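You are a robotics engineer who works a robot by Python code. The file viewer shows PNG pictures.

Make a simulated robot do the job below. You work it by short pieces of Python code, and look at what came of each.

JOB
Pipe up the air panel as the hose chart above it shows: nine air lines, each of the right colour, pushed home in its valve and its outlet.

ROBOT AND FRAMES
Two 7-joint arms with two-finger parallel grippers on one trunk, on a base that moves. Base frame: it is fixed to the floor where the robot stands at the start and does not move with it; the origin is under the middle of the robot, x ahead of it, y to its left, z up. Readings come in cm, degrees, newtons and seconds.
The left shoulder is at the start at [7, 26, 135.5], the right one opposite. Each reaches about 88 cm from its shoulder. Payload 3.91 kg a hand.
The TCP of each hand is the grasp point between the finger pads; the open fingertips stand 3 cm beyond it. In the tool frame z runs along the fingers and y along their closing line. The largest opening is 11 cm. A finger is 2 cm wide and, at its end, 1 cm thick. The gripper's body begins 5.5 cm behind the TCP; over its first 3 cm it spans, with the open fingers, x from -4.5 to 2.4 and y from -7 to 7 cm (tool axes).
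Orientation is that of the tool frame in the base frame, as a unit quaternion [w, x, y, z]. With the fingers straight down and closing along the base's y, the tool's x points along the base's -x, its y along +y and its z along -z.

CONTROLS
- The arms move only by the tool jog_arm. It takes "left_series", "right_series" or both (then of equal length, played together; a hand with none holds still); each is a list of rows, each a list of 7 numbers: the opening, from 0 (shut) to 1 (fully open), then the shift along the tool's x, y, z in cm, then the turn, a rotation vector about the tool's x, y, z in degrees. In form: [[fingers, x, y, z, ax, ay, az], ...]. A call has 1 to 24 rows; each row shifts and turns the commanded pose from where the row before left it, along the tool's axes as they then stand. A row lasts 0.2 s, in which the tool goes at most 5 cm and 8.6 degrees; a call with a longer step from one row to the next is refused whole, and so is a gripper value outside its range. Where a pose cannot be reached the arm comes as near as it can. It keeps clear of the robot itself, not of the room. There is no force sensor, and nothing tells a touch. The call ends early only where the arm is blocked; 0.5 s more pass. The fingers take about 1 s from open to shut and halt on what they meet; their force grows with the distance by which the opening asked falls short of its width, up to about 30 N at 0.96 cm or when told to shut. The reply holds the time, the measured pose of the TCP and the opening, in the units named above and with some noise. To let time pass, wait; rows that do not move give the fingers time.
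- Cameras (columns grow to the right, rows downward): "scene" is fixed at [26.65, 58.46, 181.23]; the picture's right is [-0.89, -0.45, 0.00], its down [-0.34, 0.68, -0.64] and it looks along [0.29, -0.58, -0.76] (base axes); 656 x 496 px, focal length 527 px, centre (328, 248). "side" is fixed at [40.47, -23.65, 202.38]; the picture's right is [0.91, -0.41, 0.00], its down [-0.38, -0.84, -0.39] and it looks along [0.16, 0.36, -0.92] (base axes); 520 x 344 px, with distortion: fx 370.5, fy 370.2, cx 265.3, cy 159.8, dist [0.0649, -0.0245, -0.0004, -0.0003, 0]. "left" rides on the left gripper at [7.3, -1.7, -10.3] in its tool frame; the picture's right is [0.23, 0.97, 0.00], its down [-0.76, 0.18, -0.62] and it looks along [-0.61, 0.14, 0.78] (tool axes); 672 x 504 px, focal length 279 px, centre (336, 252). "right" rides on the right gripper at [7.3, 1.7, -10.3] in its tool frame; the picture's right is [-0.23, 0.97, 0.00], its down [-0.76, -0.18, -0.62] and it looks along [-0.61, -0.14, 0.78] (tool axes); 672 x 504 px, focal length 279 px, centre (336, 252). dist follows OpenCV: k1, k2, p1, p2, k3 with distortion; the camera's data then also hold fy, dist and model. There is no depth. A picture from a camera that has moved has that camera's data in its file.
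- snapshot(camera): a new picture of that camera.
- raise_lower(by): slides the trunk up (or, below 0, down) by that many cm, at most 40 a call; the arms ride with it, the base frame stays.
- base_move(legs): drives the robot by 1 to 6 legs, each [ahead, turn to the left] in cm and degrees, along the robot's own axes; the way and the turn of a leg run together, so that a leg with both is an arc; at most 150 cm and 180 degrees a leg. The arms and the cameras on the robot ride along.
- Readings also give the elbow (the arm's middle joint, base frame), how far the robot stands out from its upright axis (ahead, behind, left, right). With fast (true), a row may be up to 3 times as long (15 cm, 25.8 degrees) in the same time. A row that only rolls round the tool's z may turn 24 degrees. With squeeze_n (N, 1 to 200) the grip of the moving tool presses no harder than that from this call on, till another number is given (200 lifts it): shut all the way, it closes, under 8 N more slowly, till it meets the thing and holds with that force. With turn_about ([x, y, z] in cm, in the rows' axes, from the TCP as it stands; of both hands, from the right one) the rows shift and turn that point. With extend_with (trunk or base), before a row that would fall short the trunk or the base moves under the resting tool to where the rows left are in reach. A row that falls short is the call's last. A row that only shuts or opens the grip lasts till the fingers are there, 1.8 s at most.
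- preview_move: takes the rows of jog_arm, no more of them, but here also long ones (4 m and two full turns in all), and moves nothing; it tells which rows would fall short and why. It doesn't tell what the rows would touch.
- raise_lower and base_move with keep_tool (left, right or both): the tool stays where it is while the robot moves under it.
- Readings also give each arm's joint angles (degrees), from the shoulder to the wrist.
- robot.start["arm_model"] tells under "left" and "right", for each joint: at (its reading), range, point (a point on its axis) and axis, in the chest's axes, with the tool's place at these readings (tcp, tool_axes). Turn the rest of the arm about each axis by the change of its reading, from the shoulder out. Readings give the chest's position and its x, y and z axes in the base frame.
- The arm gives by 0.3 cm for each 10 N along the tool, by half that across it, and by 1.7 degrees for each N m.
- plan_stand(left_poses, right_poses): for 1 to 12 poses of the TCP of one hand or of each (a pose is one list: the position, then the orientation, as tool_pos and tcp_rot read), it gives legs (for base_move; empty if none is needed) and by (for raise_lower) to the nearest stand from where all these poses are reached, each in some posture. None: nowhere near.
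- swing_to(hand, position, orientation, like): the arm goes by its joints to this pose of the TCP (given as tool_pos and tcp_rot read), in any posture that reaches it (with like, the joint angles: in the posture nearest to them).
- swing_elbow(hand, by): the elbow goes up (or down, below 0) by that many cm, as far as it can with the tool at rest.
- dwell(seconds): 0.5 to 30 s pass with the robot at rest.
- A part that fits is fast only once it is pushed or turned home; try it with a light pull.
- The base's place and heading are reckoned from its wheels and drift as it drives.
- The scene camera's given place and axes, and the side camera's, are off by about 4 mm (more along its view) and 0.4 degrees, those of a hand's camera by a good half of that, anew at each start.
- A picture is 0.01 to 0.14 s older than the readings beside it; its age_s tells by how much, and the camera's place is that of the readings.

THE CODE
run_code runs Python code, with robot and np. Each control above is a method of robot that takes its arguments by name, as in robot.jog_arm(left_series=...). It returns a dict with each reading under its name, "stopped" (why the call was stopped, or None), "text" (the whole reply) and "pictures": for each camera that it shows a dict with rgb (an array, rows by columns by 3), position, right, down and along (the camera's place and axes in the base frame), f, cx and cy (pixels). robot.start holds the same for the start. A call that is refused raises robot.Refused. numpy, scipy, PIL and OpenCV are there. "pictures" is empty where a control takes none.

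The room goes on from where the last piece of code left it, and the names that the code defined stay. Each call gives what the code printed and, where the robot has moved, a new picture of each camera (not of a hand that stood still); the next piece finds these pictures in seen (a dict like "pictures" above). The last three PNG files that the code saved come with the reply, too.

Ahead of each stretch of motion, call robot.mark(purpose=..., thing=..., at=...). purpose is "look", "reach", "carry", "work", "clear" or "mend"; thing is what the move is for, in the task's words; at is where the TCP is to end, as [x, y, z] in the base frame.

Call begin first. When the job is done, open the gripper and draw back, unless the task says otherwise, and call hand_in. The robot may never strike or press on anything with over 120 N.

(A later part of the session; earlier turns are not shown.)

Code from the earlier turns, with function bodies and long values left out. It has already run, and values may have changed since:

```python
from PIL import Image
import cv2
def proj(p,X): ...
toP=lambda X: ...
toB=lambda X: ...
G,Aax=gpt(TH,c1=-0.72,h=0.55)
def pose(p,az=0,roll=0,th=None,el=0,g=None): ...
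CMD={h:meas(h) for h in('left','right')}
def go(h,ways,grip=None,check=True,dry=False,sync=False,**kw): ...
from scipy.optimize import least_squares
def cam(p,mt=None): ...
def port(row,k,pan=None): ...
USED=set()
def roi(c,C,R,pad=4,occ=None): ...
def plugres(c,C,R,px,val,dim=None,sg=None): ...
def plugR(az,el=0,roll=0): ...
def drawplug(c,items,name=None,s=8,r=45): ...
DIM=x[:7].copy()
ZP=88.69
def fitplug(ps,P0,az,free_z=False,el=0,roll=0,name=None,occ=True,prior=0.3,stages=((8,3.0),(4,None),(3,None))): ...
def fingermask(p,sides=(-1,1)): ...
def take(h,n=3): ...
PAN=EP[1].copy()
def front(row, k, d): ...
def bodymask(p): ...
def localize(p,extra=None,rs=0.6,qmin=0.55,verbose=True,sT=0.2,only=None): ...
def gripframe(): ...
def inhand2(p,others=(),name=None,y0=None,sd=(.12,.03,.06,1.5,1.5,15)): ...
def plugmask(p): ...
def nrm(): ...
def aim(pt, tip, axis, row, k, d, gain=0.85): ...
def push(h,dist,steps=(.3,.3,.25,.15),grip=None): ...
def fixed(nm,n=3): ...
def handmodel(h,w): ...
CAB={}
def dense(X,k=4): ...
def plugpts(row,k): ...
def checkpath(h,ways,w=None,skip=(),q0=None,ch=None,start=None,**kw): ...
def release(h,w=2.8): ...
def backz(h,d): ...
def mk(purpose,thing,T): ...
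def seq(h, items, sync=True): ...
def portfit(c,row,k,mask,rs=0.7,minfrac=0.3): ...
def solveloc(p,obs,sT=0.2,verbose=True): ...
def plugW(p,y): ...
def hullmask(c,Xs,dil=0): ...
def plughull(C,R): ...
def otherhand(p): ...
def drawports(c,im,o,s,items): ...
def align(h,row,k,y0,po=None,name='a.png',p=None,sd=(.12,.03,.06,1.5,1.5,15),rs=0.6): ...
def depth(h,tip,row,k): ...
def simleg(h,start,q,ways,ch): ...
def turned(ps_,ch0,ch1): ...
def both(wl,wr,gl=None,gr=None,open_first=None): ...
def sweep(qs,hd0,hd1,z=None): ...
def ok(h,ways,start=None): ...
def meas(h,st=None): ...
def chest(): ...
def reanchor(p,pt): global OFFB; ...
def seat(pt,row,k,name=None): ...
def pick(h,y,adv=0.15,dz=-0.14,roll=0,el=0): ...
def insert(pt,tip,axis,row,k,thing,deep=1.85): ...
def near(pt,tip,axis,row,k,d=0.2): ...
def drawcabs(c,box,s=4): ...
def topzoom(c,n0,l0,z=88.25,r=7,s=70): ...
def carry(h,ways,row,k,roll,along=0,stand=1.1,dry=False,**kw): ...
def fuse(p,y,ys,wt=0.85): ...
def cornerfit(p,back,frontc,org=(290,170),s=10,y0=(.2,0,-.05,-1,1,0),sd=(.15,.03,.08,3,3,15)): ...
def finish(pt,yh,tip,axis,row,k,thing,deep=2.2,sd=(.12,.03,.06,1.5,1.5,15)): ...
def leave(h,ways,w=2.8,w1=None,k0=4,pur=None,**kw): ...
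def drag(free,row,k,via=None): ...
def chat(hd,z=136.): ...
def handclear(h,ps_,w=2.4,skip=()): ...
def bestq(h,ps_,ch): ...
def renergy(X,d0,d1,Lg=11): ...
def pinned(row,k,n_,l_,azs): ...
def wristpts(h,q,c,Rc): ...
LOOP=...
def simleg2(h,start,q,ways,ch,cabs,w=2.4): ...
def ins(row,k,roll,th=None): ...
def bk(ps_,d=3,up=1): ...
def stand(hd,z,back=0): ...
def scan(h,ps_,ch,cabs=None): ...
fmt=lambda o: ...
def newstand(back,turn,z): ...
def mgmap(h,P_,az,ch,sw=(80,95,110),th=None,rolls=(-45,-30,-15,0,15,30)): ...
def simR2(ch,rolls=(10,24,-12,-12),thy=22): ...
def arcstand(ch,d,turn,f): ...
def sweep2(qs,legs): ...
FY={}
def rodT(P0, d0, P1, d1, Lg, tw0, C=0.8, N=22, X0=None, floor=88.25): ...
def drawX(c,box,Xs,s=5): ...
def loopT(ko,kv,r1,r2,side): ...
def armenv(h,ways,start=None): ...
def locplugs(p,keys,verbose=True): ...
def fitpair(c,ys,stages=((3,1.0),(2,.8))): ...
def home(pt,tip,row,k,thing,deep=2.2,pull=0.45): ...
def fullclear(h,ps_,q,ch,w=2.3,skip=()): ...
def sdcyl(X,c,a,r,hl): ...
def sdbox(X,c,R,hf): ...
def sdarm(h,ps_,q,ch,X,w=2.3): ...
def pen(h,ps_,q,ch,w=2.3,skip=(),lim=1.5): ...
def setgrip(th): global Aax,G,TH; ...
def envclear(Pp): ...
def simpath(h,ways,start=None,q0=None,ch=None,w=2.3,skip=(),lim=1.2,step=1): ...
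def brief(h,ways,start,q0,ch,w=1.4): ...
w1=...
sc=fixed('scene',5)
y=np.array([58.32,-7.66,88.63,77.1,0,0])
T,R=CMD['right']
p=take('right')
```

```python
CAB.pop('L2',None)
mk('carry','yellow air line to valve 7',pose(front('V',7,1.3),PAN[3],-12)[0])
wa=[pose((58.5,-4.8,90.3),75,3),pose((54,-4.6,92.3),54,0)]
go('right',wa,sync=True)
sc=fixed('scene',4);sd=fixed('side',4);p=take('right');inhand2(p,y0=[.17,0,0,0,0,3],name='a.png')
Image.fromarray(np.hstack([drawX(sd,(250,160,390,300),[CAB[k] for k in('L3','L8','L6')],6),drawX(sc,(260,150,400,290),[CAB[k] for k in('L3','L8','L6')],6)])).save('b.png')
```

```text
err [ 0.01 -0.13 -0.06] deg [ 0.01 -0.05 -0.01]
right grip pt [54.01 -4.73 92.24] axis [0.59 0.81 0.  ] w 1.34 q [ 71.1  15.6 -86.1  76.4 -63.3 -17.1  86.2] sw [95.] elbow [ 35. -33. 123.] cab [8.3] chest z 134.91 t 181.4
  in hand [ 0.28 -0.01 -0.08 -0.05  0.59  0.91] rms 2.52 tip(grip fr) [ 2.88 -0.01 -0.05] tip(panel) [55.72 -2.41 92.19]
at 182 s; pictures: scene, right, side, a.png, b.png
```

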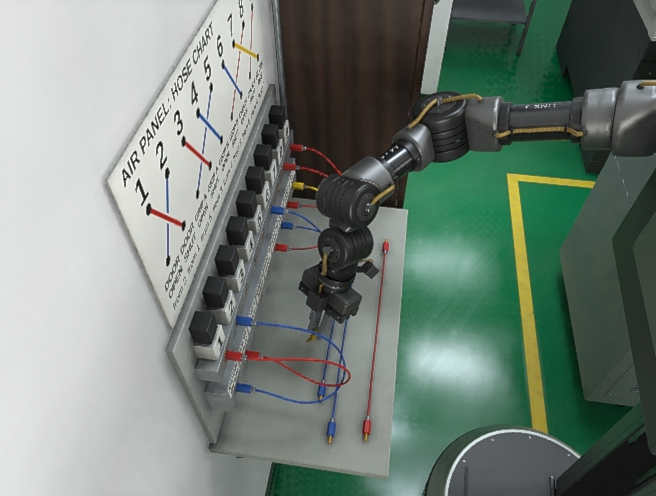

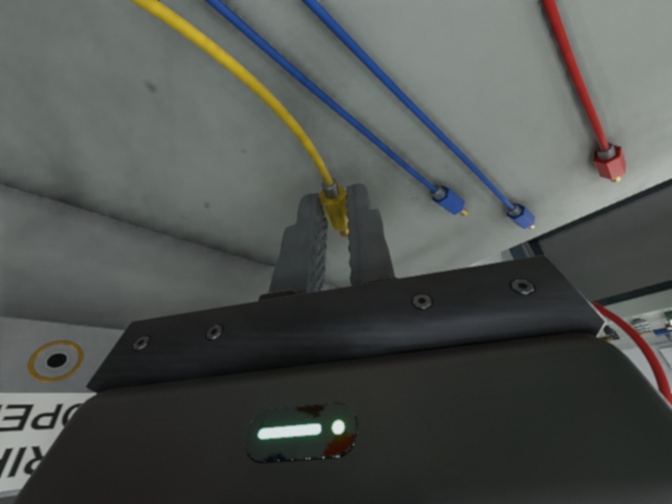

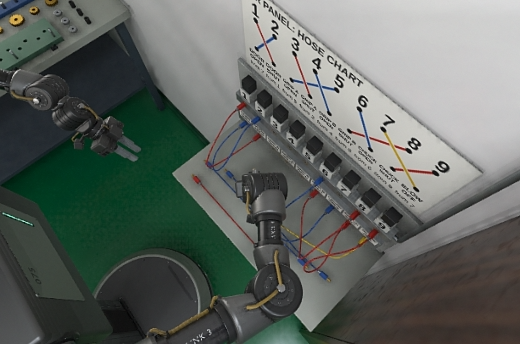

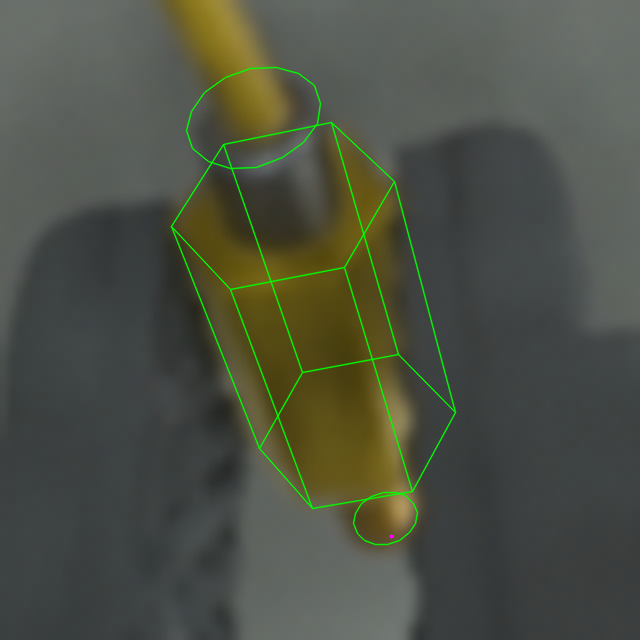

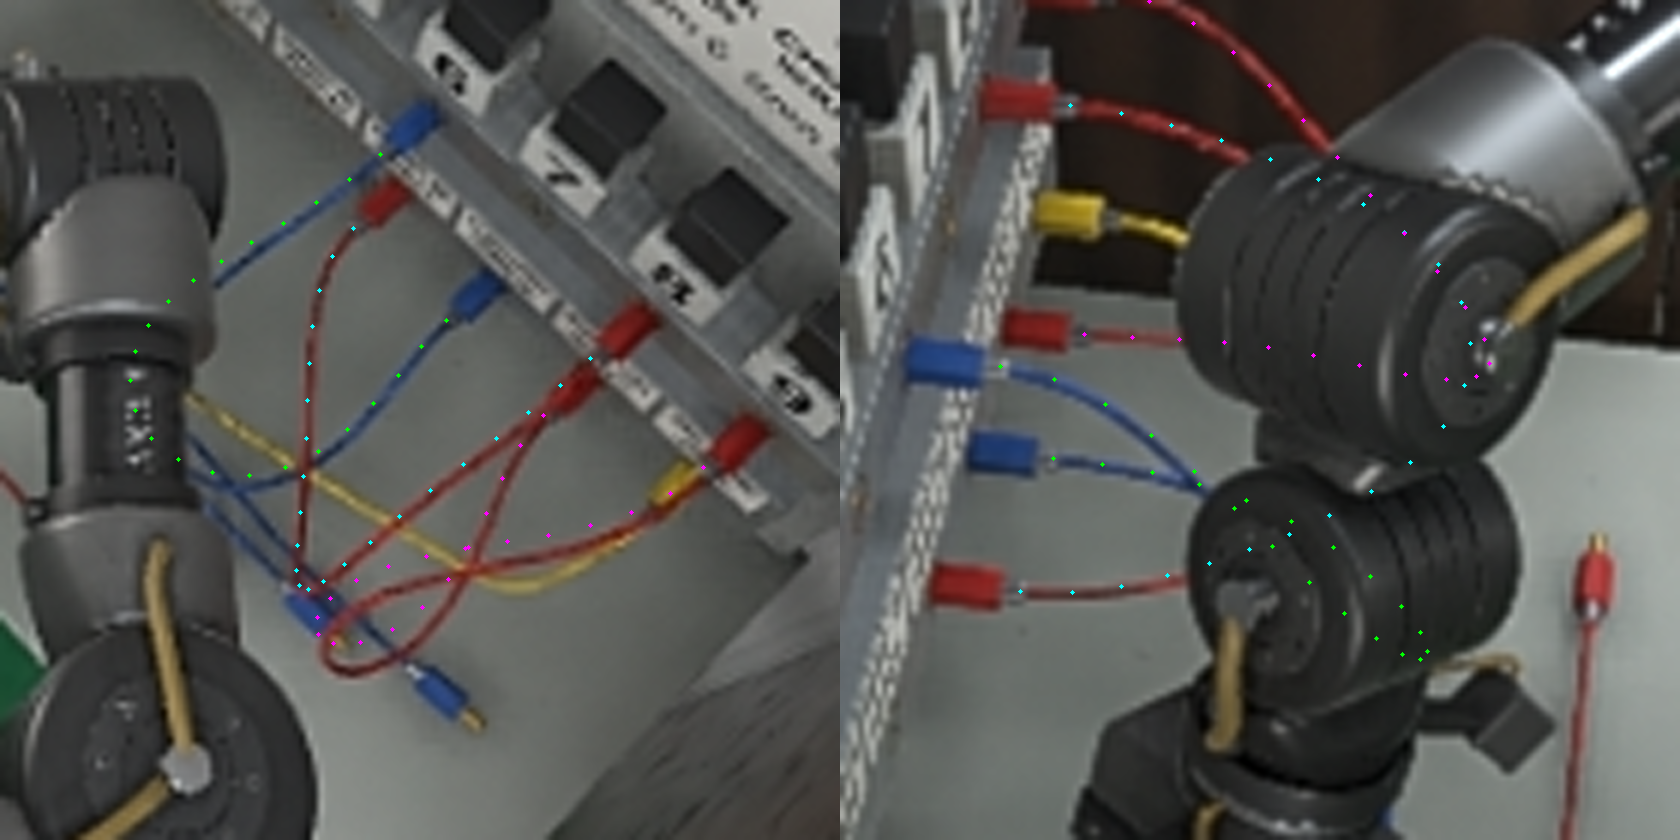

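```python
WP=[((42.5,-10,94.5),45,-10),((40.3,-21.5,99.5),36,-20,None,12),((43.5,-23.5,110),16,-20,None,16),((54,-25,112),4,-16,None,9)]
wc=[pose(*w) for w in WP]
_=simpath('right',wc+ins('V',7,-14),w=1.4,step=2)
d=armenv('right',wc+ins('V',7,-14))
if d>2.2 and ok('right',wc+ins('V',7,-14)):
    r=carry('right',wc,'V',7,-14,along=0.25)
    if r is not None:
        yh=np.array([.22,0,-.04,0,.6,1]);pt,y_,tip,axis=align('right','V',7,yh,sd=(.06,.01,.04,.5,1.5,10))
        sc=fixed('scene',4);sd=fixed('side',4)
        Image.fromarray(np.hstack([drawX(sd,(250,160,390,300),[],6),drawX(sc,(260,130,400,270),[],6)])).save('b.png')
```

```text
[52.  -5.6 92.6] mg 19(j5) sw 93 hand 8.9 arm 8.9 {}
   [44.9 -9.2 94.1] mg 16(j5) sw 91 hand 12.4 arm 4.7 {}
   [ 41.5 -15.4  96.8] mg 21(j5) sw 90 hand 13.8 arm 7.6 {}
   [ 41.  -21.5 101.4] mg 24(j4) sw 92 hand 14.0 arm 5.6 {}
   [ 43.6 -23.3 108.5] mg 17(j4) sw 90 hand 13.3 arm 6.6 {}
   [ 50.8 -24.5 111.4] mg 13(j5) sw 87 hand 13.9 arm 5.2 {}
   [ 58.2 -25.7 110.3] mg 7(j5) sw 91 hand 7.2 arm 2.5 {}
   [ 64.  -25.8 109.9] mg 8(j5) sw 96 hand 1.3 arm 3.7 {}
  arm to room [8.9 6.2 4.7 5.4 7.6 7.5 5.6 6.  6.6 5.8 5.2 3.3 2.5 3.1 3.7]
err [-0.08  0.08 -0.09]
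right grip pt [ 61.03 -25.72 109.85] axis [1.   0.01 0.  ] w 1.34 q [ 86.7  36.5 -80.4  77.6 -72.6  -5.3 127.9] sw [98.] elbow [ 31. -45. 134.] cab [-0.6] chest z 135.9 t 185.3
  in hand [ 0.26 -0.01 -0.05 -0.28  0.59  2.02] rms 2.90 tip(grip fr) [ 2.86 -0.02 -0.02] tip(panel) [ 64.12 -25.68 109.95]
  target port [ 0.01 -0.01] q0.95 v0.33
  right ['O3', 'O4', 'O5', 'V4', 'V5', 'V7'] dT [0.23 0.01 0.14] sd [0.03 0.02 0.03] dR [-0.11  0.19  0.12] px 0.14
  tip - port [-0.95  0.08  0.02] axis [57.3   0.43  0.37]
at 185 s; pictures: scene, right, side, a.png, b.png
```

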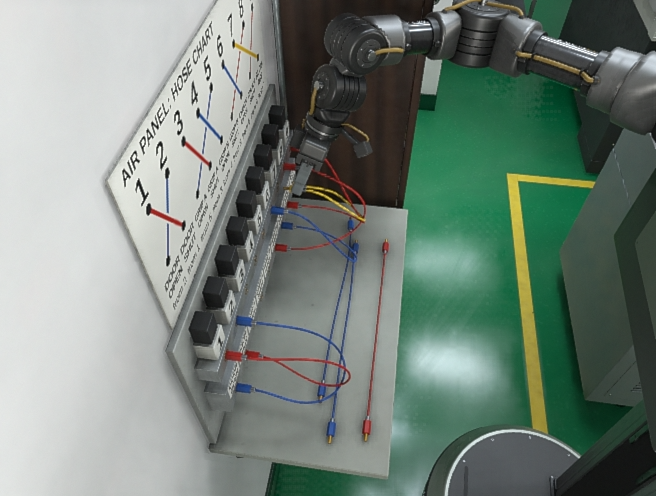

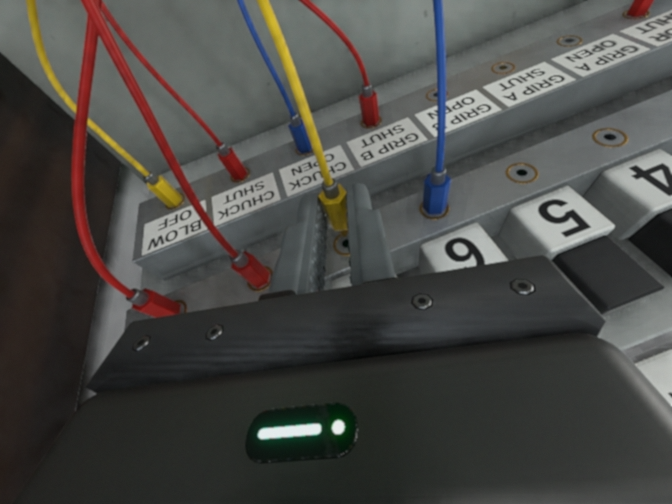

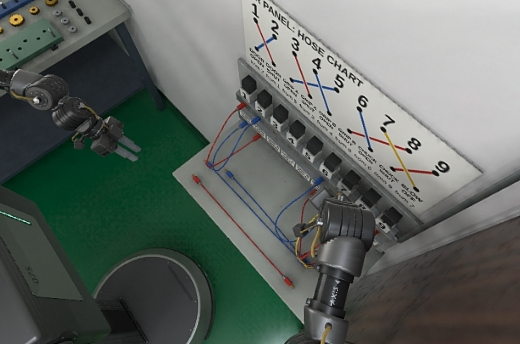

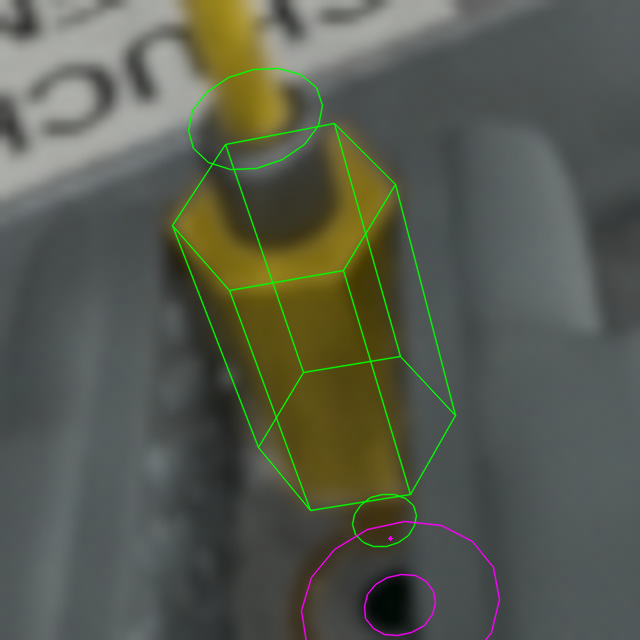

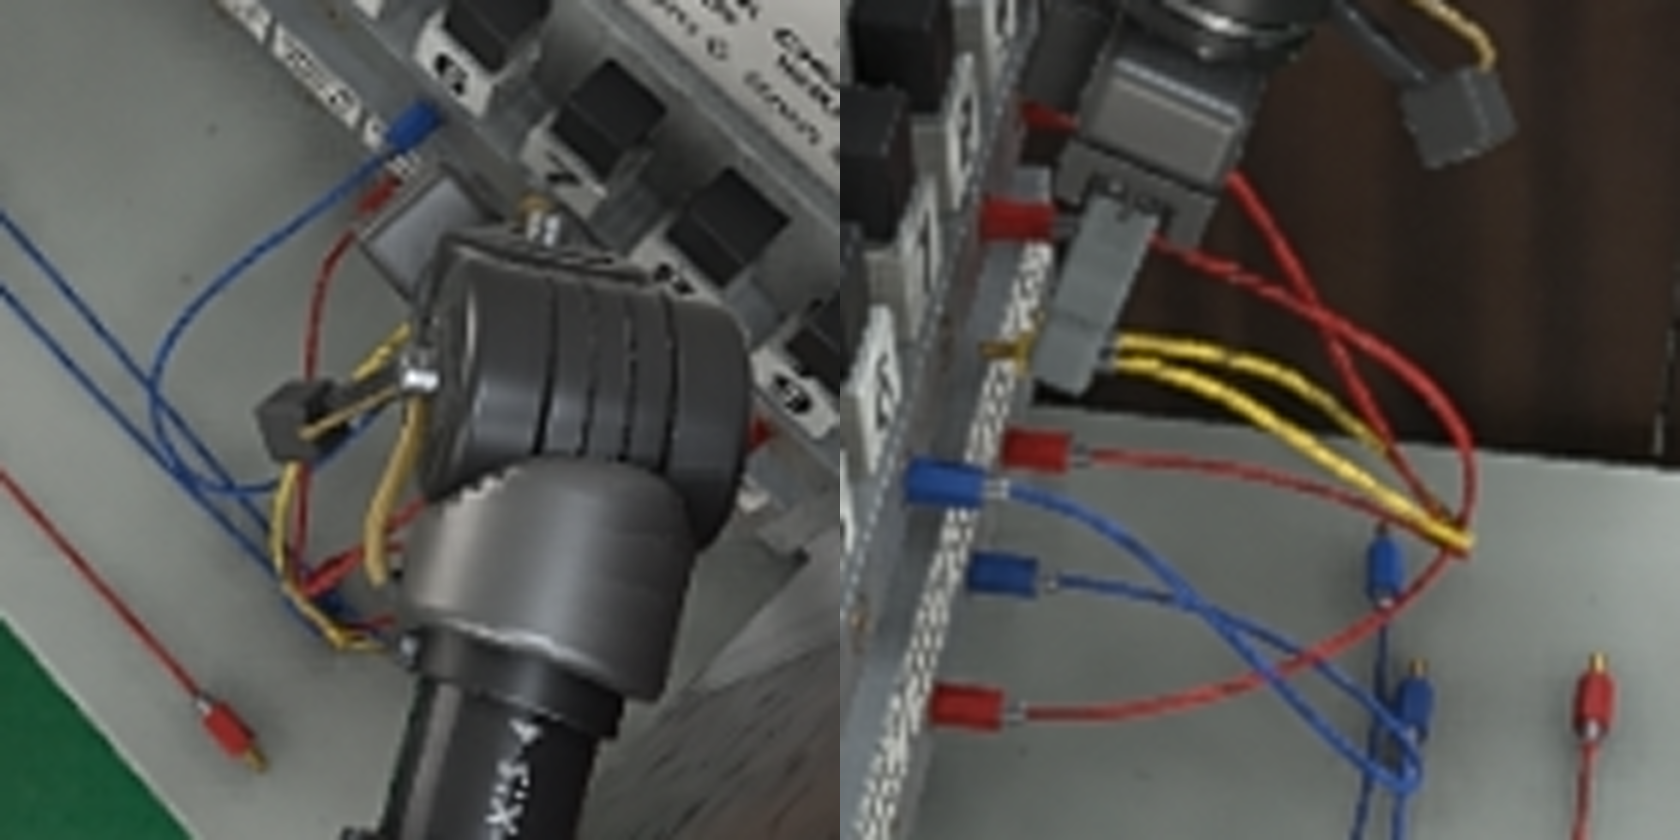

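```python
C,R_=plugW(pt,y_)
im=np.hstack([drawplug(sc,[(C,R_)],s=12,r=25),drawplug(sc,[(toB(port('V',6))-nrm()*1.215,plugR(PAN[3],0,25))],s=12,r=25)]);Image.fromarray(im.astype(np.uint8)).save('c.png')
YS=(.06,.01,.04,.5,1.5,10)
mk('work','yellow air line into valve 7',aim(pt,tip,axis,'V',7,-1.35)[0])
near(pt,tip,axis,'V',7,.3);pt,y_,tip,axis=align('right','V',7,yh,name='b.png',sd=YS)
```

```text
err [0.1  0.01 0.16] deg [ 0.06  0.07 -0.05]
right grip pt [ 61.78 -25.8  110.01] axis [ 1.    0.01 -0.  ] w 1.34 q [ 86.9  35.7 -80.7  75.5 -72.3  -4.8 126.6] sw [98.] elbow [ 31. -45. 135.] cab [-0.6] chest z 135.9 t 185.9
  in hand [ 0.27 -0.01 -0.03 -0.21  1.57  2.68] rms 2.58 tip(grip fr) [ 2.87 -0.02  0.04] tip(panel) [ 64.72 -25.74 109.95]
  target port [ 0.02 -0.01] q0.91 v0.26
  right ['O3', 'O4', 'O5', 'V4', 'V5', 'V7'] dT [ 0.05  0.04 -0.07] sd [0.03 0.02 0.02] dR [-0.06 -0.05  0.05] px 0.3
  tip - port [-0.36  0.02  0.02] axis [57.29  0.24  1.24]
at 186 s; pictures: scene, right, side, c.png, b.png
```

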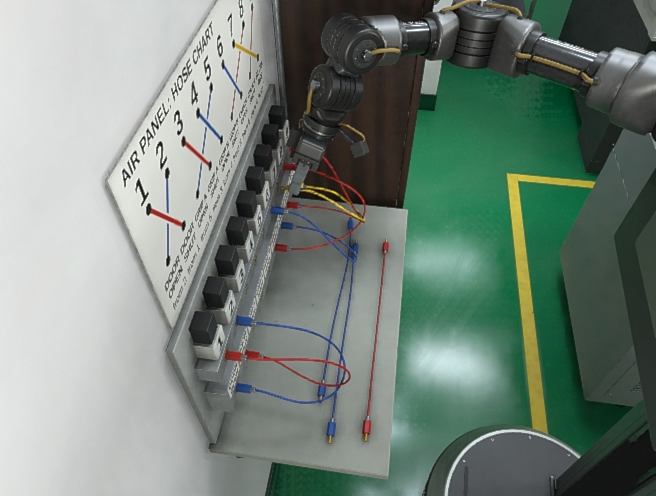

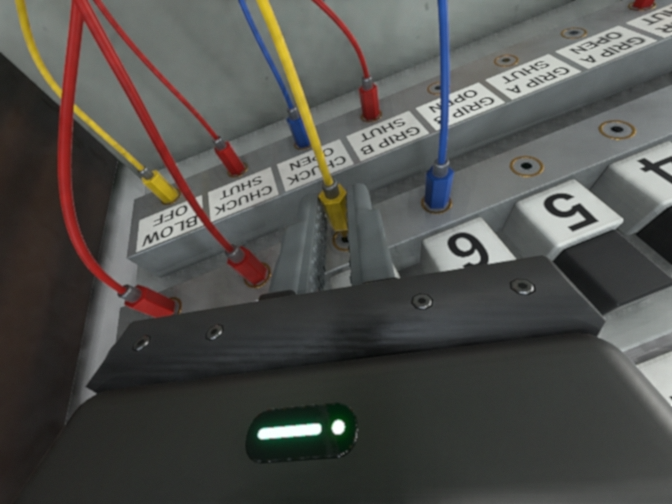

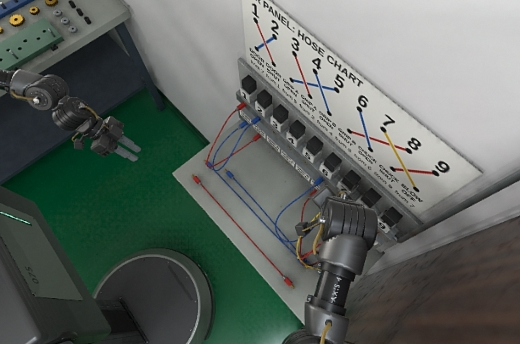

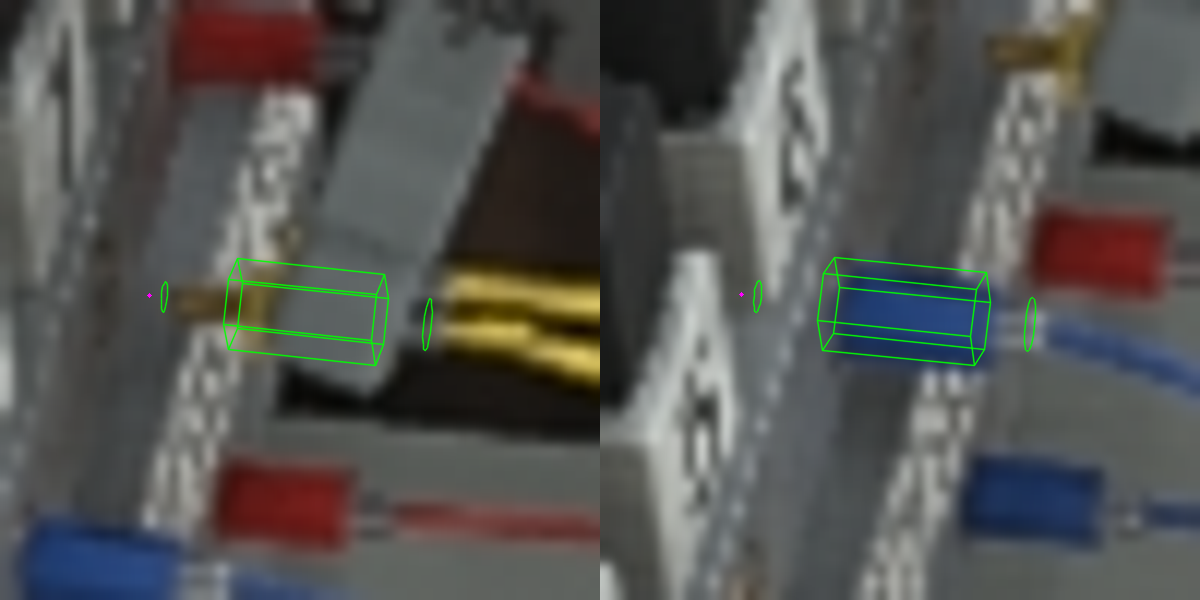

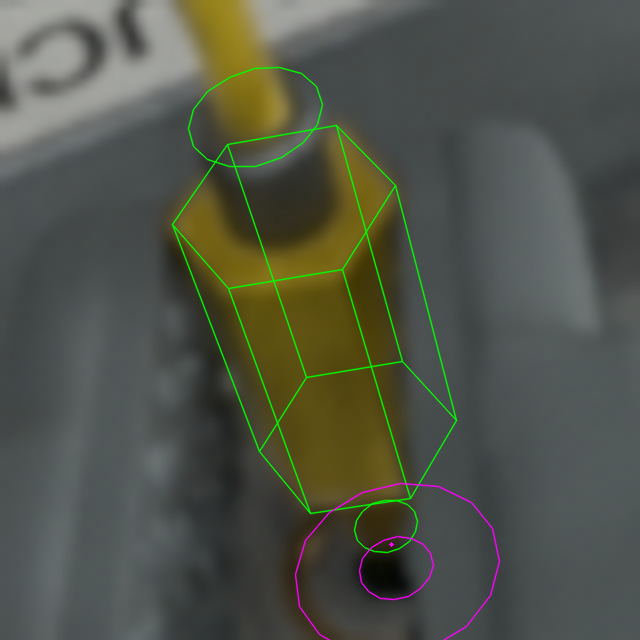

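```python
B=gripframe();tip=G+B@np.array([2.77,-.02,.06]);print(toP(pt['T']+pt['R']@tip)-port('V',7))
p3=home(pt,tip,'V',7,'yellow air line into valve 7');inhand2(p3,y0=yh,name='a.png')
Image.fromarray(np.hstack([seat(p3,'V',k) for k in(6,8,9)]+[seat(p3,'O',7)])).save('c.png')
```

```text
[-0.46  0.01  0.04]
err [-0.75  0.01 -0.14] deg [-0.31  0.8  -0.22]
right grip pt [ 63.66 -25.79 109.82] axis [ 1.    0.01 -0.02] w 1.34 q [ 87.9  31.6 -82.   65.7 -72.4  -2.2 121.8] sw [101.] elbow [ 33. -42. 135.] cab [0.3] chest z 135.77 t 187.0
  ports ['O3', 'O4', 'O5', 'V4', 'V5'] tip - port (as gripped) [ 1.36 -0.01  0.03]
err [ 0.26  0.11 -0.11] deg [-0.19 -0.25 -0.53]
right grip pt [ 63.52 -25.7  109.87] axis [ 1.  0. -0.] w 1.34 q [ 87.3  33.3 -81.   69.8 -71.9  -4.2 123.9] sw [99.] elbow [ 32. -43. 135.] cab [-0.5] chest z 135.8 t 187.7
  ports ['O3', 'O4', 'O5', 'V4', 'V5'] tip - port (as gripped) [ 1.37 -0.01  0.03]
  under the pull the hand moved -0.05 (camera) -0.19 (reading) HELD
  in hand [ 0.28 -0.03 -0.09 -0.68  0.58  2.21] rms 3.20 tip(grip fr) [ 2.89 -0.06 -0.06] tip(panel) [ 66.55 -25.79 109.85]
  seat V6 gap 0.20 [-34.33] cost 5.5
  seat V8 gap 0.03 [51.55] cost 8.5
  seat V9 gap 0.30 [42.06] cost 6.8
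  seat O7 gap 0.17 [-0.99] cost 33.1
at 188 s; pictures: scene, right, side, a.png, c.png
```

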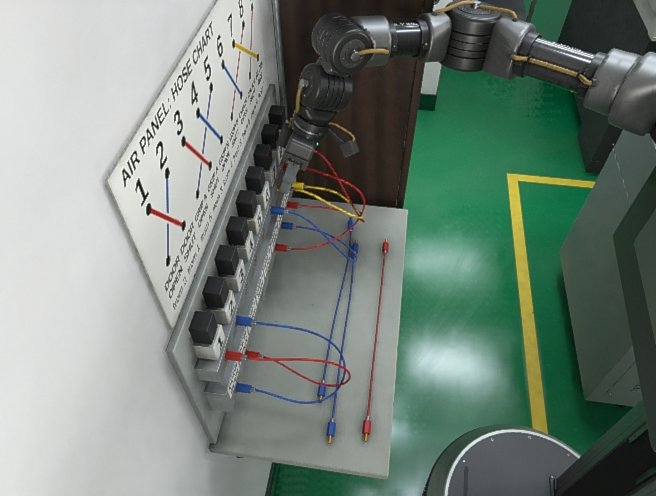

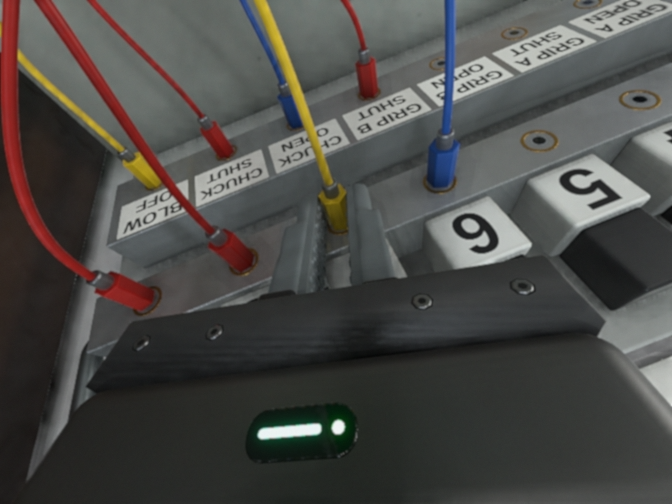

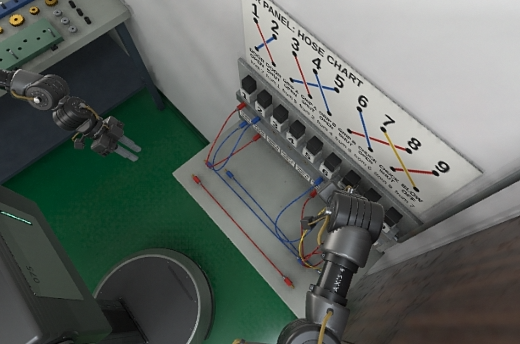

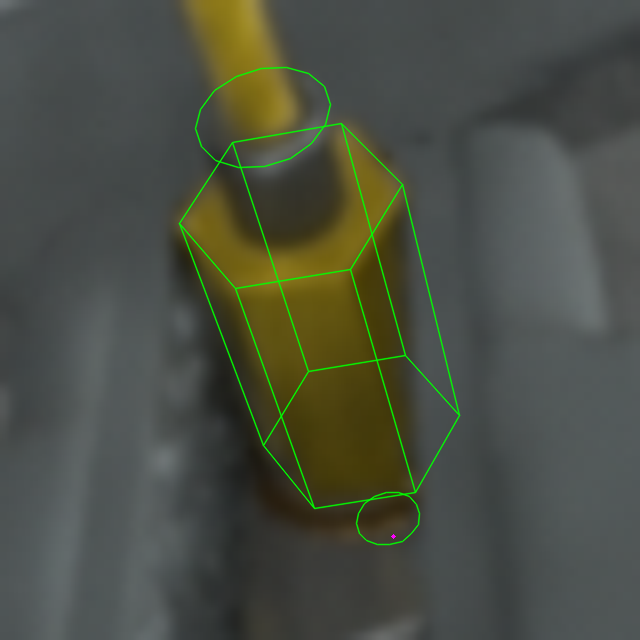

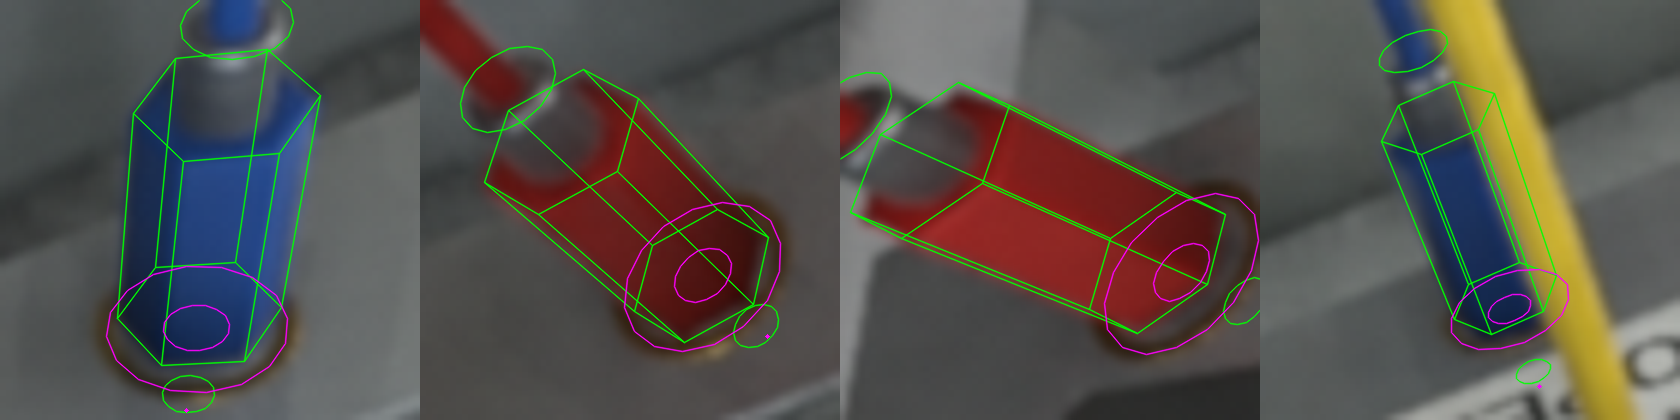

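```python
def seat2(c,row,k,occ=None,r0s=(0,20,40),pads=(4,3),sg=None,free=False):
    best=None;P0=toB(port(row,k));n=nrm()
    mk_=lambda y:(P0-n*(DIM[0]/2+y[0]),plugR(PAN[3],0,y[1]))
    for r0 in r0s:
        y=np.array([0.1,r0])
        for pad in pads:
            ro=roi(c,*mk_(y),pad,occ);s=least_squares(lambda v:plugres(c,*mk_(v),*ro,sg=sg),y,loss='soft_l1',f_scale=5,x_scale=[1,40],max_nfev=25);y=s.x
        if best is None or s.cost/len(s.fun)<best[0]: best=(s.cost/len(s.fun),y)
    return best[1][0],best[0],mk_(best[1])
p=take('right',8);pt=localize(p,plugmask(p));c=cam(pt);sc=fixed('scene',10);sd=fixed('side',10)
occ=fingermask(dict(p,w=p['w']+.02),sides=(1,));ims=[]
for k in(6,7,8,9):
    g,cs,m=seat2(c,'V',k,occ);print('hand V%d %.2f'%(k,g),round(cs,1));im=drawplug(c,[m],s=7,r=32);im=(np.clip(im/255,0,1)**.7*255).astype(np.uint8);drawports(c,im,(proj(c,m[0])-32).round(),7,[('V',k)]);ims.append(im)
Image.fromarray(np.hstack(ims)).save('a.png')
for nm,cc in(('scene',sc),('side',sd)):
    print(nm,' '.join('%s%d %.2f(%.0f)'%(r_,k,*seat2(cc,r_,k,pads=(3,2),sg=.8,r0s=(0,30))[:2]) for r_,k in sorted(USED)))
Image.fromarray(cv2.resize(p['rgb'][130:330,80:480].astype(np.uint8),None,fx=4,fy=4,interpolation=cv2.INTER_CUBIC)).save('b.png')
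```

```text
O3 [ 0.19 -0.18] q0.88 v1.00;  O4 [ 0.18 -0.21] q0.87 v1.00;  O5 [ 0.16 -0.24] q0.90 v0.46;  V4 [ 0.22 -0.14] q0.91 v1.00;  V5 [ 0.18 -0.16] q0.91 v1.00;
  right dT [ 0.15 -0.06  0.06] sd [0.04 0.03 0.03] dR [0.01 0.09 0.11] px 0.11
hand V6 0.20 5.5
hand V7 0.02 7.0
hand V8 0.03 8.4
hand V9 0.30 6.7
scene O1 0.17(2) O2 0.33(29) O6 0.24(3) O7 0.31(1) O8 0.34(3) O9 0.37(16) V1 0.04(11) V2 0.13(3) V6 0.37(6) V7 1.10(21) V8 -1.06(4) V9 -0.15(0)
side O1 0.15(6) O2 0.14(3) O6 0.19(4) O7 -0.31(3) O8 -0.25(1) O9 -1.98(0) V1 -0.02(3) V2 0.14(3) V6 0.31(3) V7 -2.25(2) V8 -0.23(0) V9 -1.18(0)
at 188 s; pictures: a.png, b.png
```

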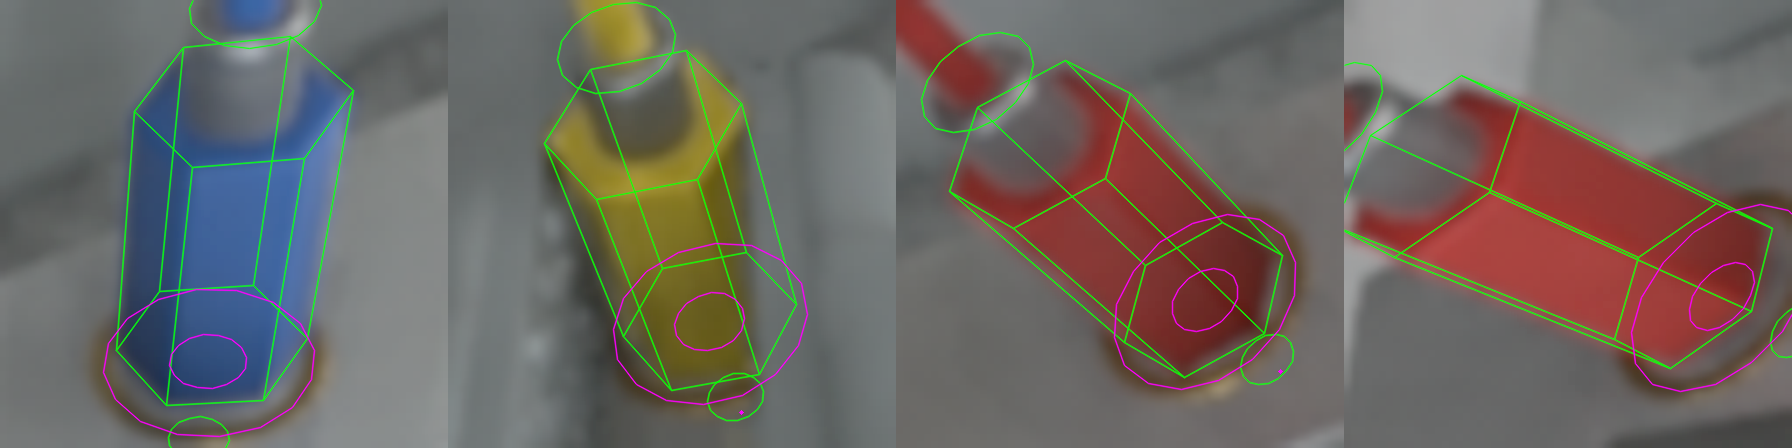

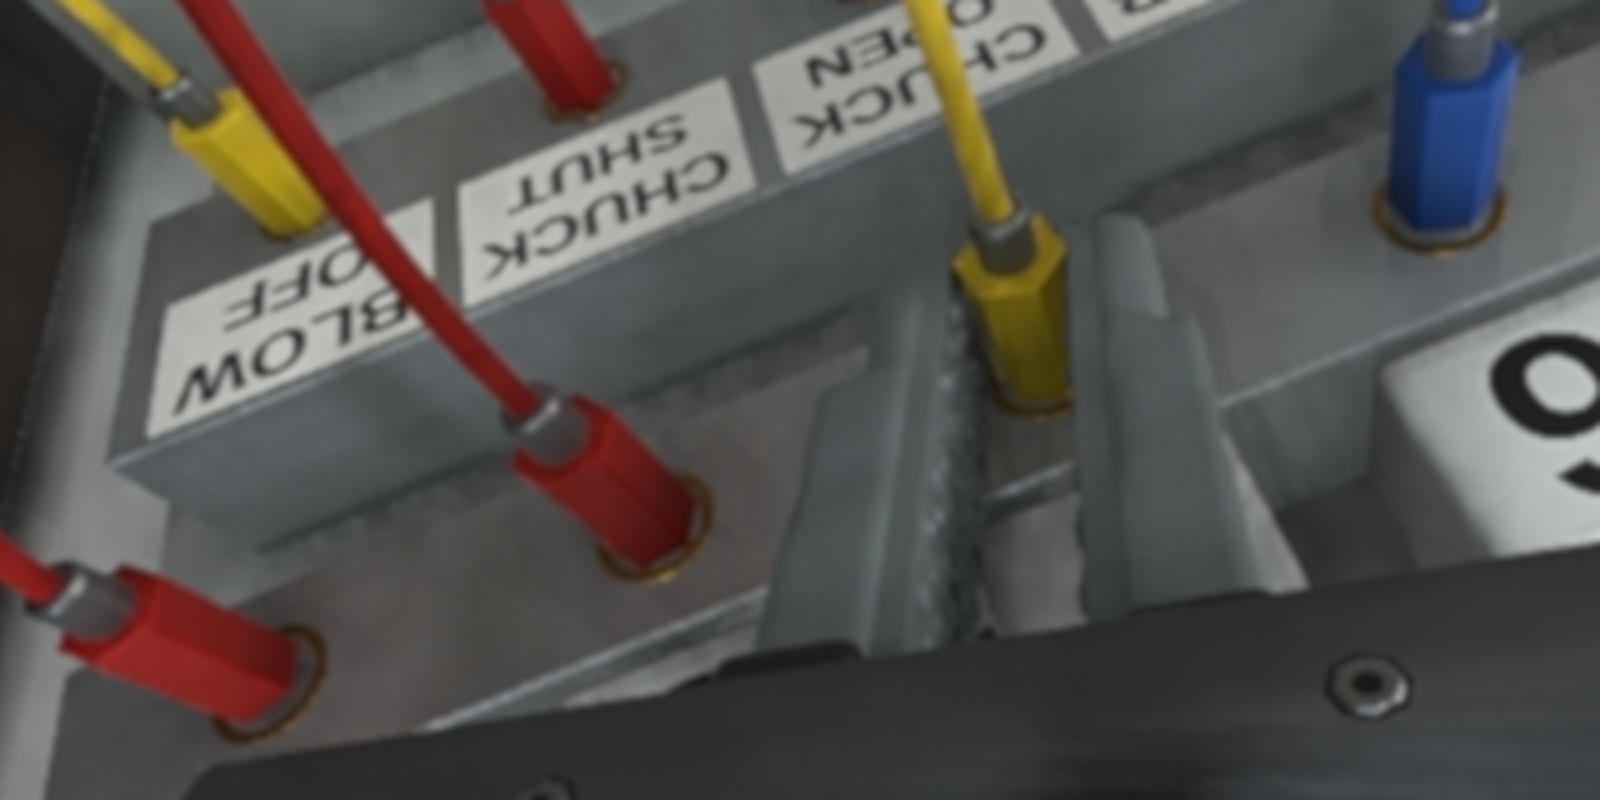

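```python
b0=bk(CMD['right'],3,.6)
setgrip(38)
CAB['L2']=LOOP['L2']=loopT(9,7,42,-14,'L')
gV6=pose(port('V',6)-(1.215+.2+.25)*toP(nrm()),PAN[3],-25)
pre=(gV6[0]-2.2*gV6[1][:,2],gV6[1])
w1=[b0,(gV6[0]-3.8*gV6[1][:,2]+toB([-.3,-.8,0]),pose((0,0,0),PAN[3],-23,34)[1]),pre]
_=simpath('right',w1+[gV6],start=CMD['right'],w=2.6)
if ok('right',w1+[gV6]):
    mk('mend','blue air line in valve 6: not fully home',gV6[0])
    leave('right',w1,w=2.6)
    p=take('right',5);pt=localize(p);c=cam(pt)
    for k in(6,7): print('V%d gap %.2f cost %.1f'%(k,*seat2(c,'V',k,bodymask(p))[:2]))
```

```text
[ 62.7 -26.1 111.6] mg 10(j5) sw 98 hand 3.2 arm 2.9 {}
   [ 61.8 -25.3 113. ] mg 11(j5) sw 94 hand 5.3 arm 2.4 {}
   [ 61.2 -23.6 112.8] mg 15(j5) sw 90 hand 6.2 arm 2.3 {}
   [ 60.7 -21.9 112.5] mg 21(j5) sw 87 hand 7.3 arm 3.0 {}
   [ 62.4 -20.1 111. ] mg 28(j5) sw 86 hand 6.0 arm 3.3 {'V6fin': 0.8}
   [ 63.3 -19.6 109.9] mg 30(j5) sw 86 hand 5.1 arm 3.4 {'L3fin': 1.1, 'V6fin': 0.6}
err [-0.23 -0.01 -0.15]
right grip pt [ 61.76 -20.38 111.35] axis [ 1.    0.01 -0.  ] w 2.54 q [ 77.3  42.3 -75.1  96.6 -53.5 -21.6 136.8] sw [89.] elbow [ 29. -48. 130.] cab [0.2] chest z 136.22 t 189.7
  O4 [ 0.1  -0.13] q0.93 v1.00;  O5 [ 0.07 -0.14] q0.96 v1.00;  V3 [ 0.17 -0.07] q0.92 v1.00;  V4 [ 0.13 -0.08] q0.94 v1.00;  V5 [ 0.09 -0.09] q0.94 v1.00;
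  right dT [ 0.14 -0.03  0.03] sd [0.04 0.02 0.03] dR [-0.03  0.1   0.03] px 0.14
V6 gap 0.35 cost 4.2
V7 gap 0.03 cost 7.2
at 190 s; pictures: scene, right, side
```

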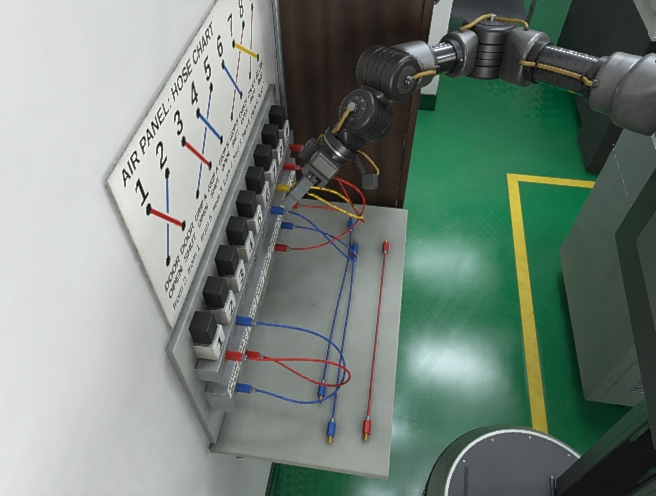

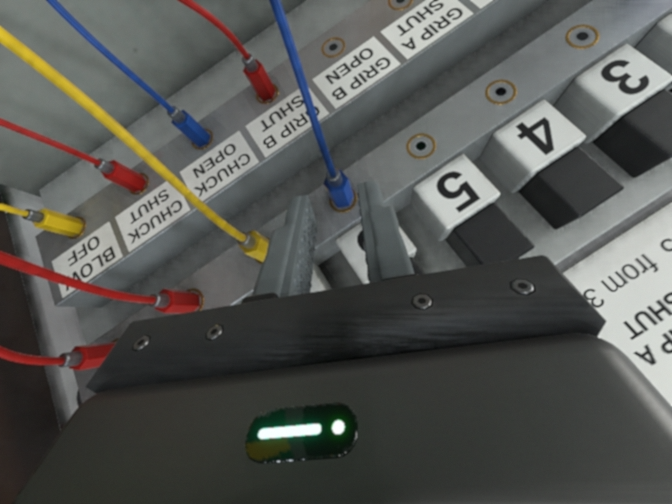

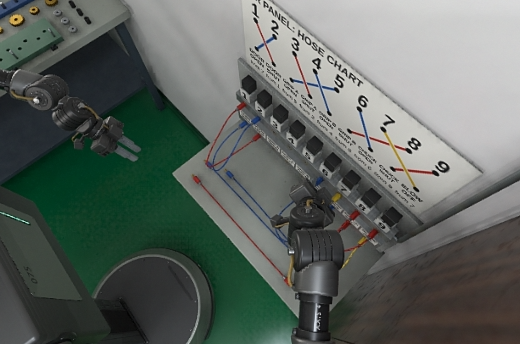

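```python
def regrip(p,pt,row,k,roll,gap,x=0.2,w=2.6):
    h=p['h'];T,R=pose(port(row,k)-(1.215+gap+x)*toP(nrm()),PAN[3],roll);a=(T-(pt['T']-p['T']),p['R']@pt['R'].T@R)
    seq(h,[(a,w,2),(None,w,1),(None,0,1)]);p=take(h);pt=localize(p,plugmask(p),verbose=False)
    print('  grip point - port',toP(pt['T']+pt['R']@G)-port(row,k),'gap %.2f cost %.1f'%seat2(cam(pt),row,k,fingermask(dict(p,w=p['w']+.02),sides=(1 if h=='right' else -1,)))[:2])
    return pt
pt=regrip(p,pt,'V',6,-25,.25);y_,tip,axis=inhand2(pt,y0=[.2,0,0,0,0,0],name='a.png')
```

```text
err [ 0.2  -0.14  0.01] deg [ 0.11 -0.04 -0.14]
right grip pt [ 63.41 -19.73 109.93] axis [1.   0.01 0.  ] w 1.37 q [ 75.7  40.3 -75.3  92.6 -50.6 -21.3 133.7] sw [89.] elbow [ 29. -47. 130.] cab [0.1] chest z 136.22 t 191.3
  grip point - port [-1.66 -0.08  0.03] gap 0.36 cost 3.3
  in hand [ 0.17  0.   -0.08  0.33  1.5  -3.6 ] rms 2.55 tip(grip fr) [ 2.77  0.02 -0.01] tip(panel) [ 66.12 -19.63 109.98]
at 191 s; pictures: scene, right, side, a.png
```

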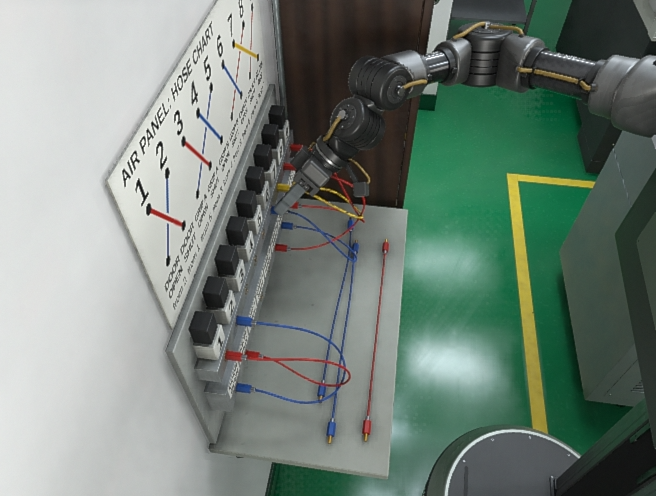

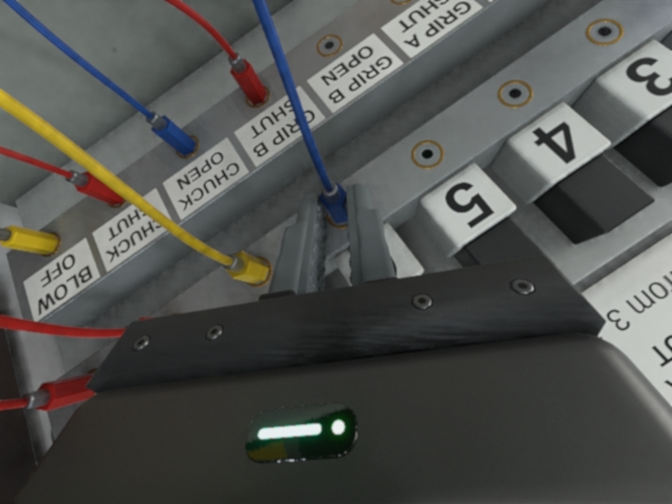

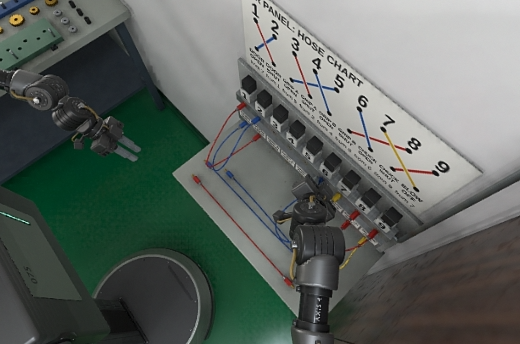

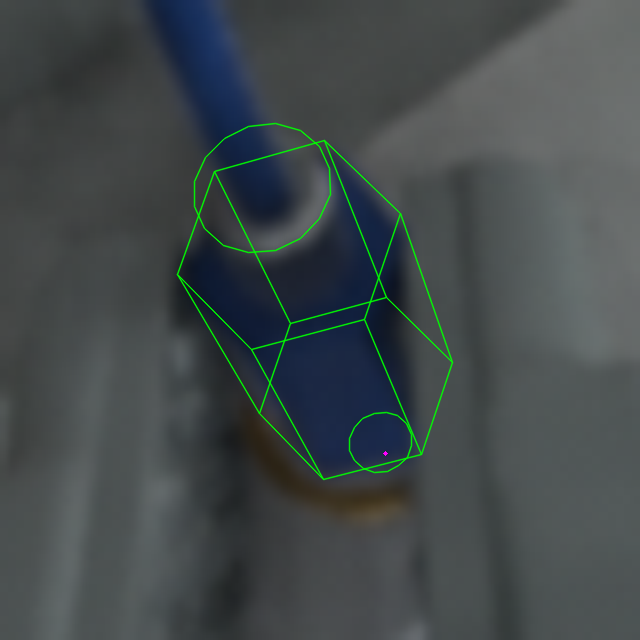

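```python
def gapnow(h,row,k,name=None):
    p=take(h,5);pt=localize(p,plugmask(p),verbose=False);c=cam(pt)
    g,cs,m=seat2(c,row,k,fingermask(dict(p,w=p['w']+.02),sides=(1 if h=='right' else -1,)));d=toP(pt['T']+pt['R']@G)-port(row,k)
    print('  grip point - port',d,'gap %.2f cost %.1f'%(g,cs),[a+str(b) for a,b,_ in p['ports']])
    u=proj(c,toB(port(row,k))).round().astype(int);im=cv2.resize(p['rgb'][u[1]-40:u[1]+25,u[0]-35:u[0]+30].astype(np.float32),None,fx=8,fy=8,interpolation=cv2.INTER_CUBIC)
    return pt,g,d,(np.clip(im/255,0,1)**.65*255).astype(np.uint8)
_,g0,d0,im0=gapnow('right','V',6)
CMD['right']=meas('right');push('right',1.45,steps=(.35,.35,.3,0,0))
_,g1,d1,im1=gapnow('right','V',6)
Image.fromarray(np.hstack([im0,im1])).save('a.png')
```

```text
grip point - port [-1.66 -0.09  0.03] gap 0.36 cost 3.5 ['O5', 'V3', 'V4', 'V5']
err [-1.28  0.1   0.11] deg [-0.21  1.3   0.89]
right grip pt [ 63.51 -19.6  109.99] axis [ 1.    0.02 -0.02] w 1.37 q [ 76.3  38.9 -75.3  89.3 -52.  -19.  132.5] sw [89.] elbow [ 30. -47. 130.] cab [0.4] chest z 136.18 t 192.7
  grip point - port [-1.48 -0.08  0.09] gap 0.10 cost 2.7 ['O5', 'V3', 'V4', 'V5']
at 193 s; pictures: scene, left, side, a.png
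```

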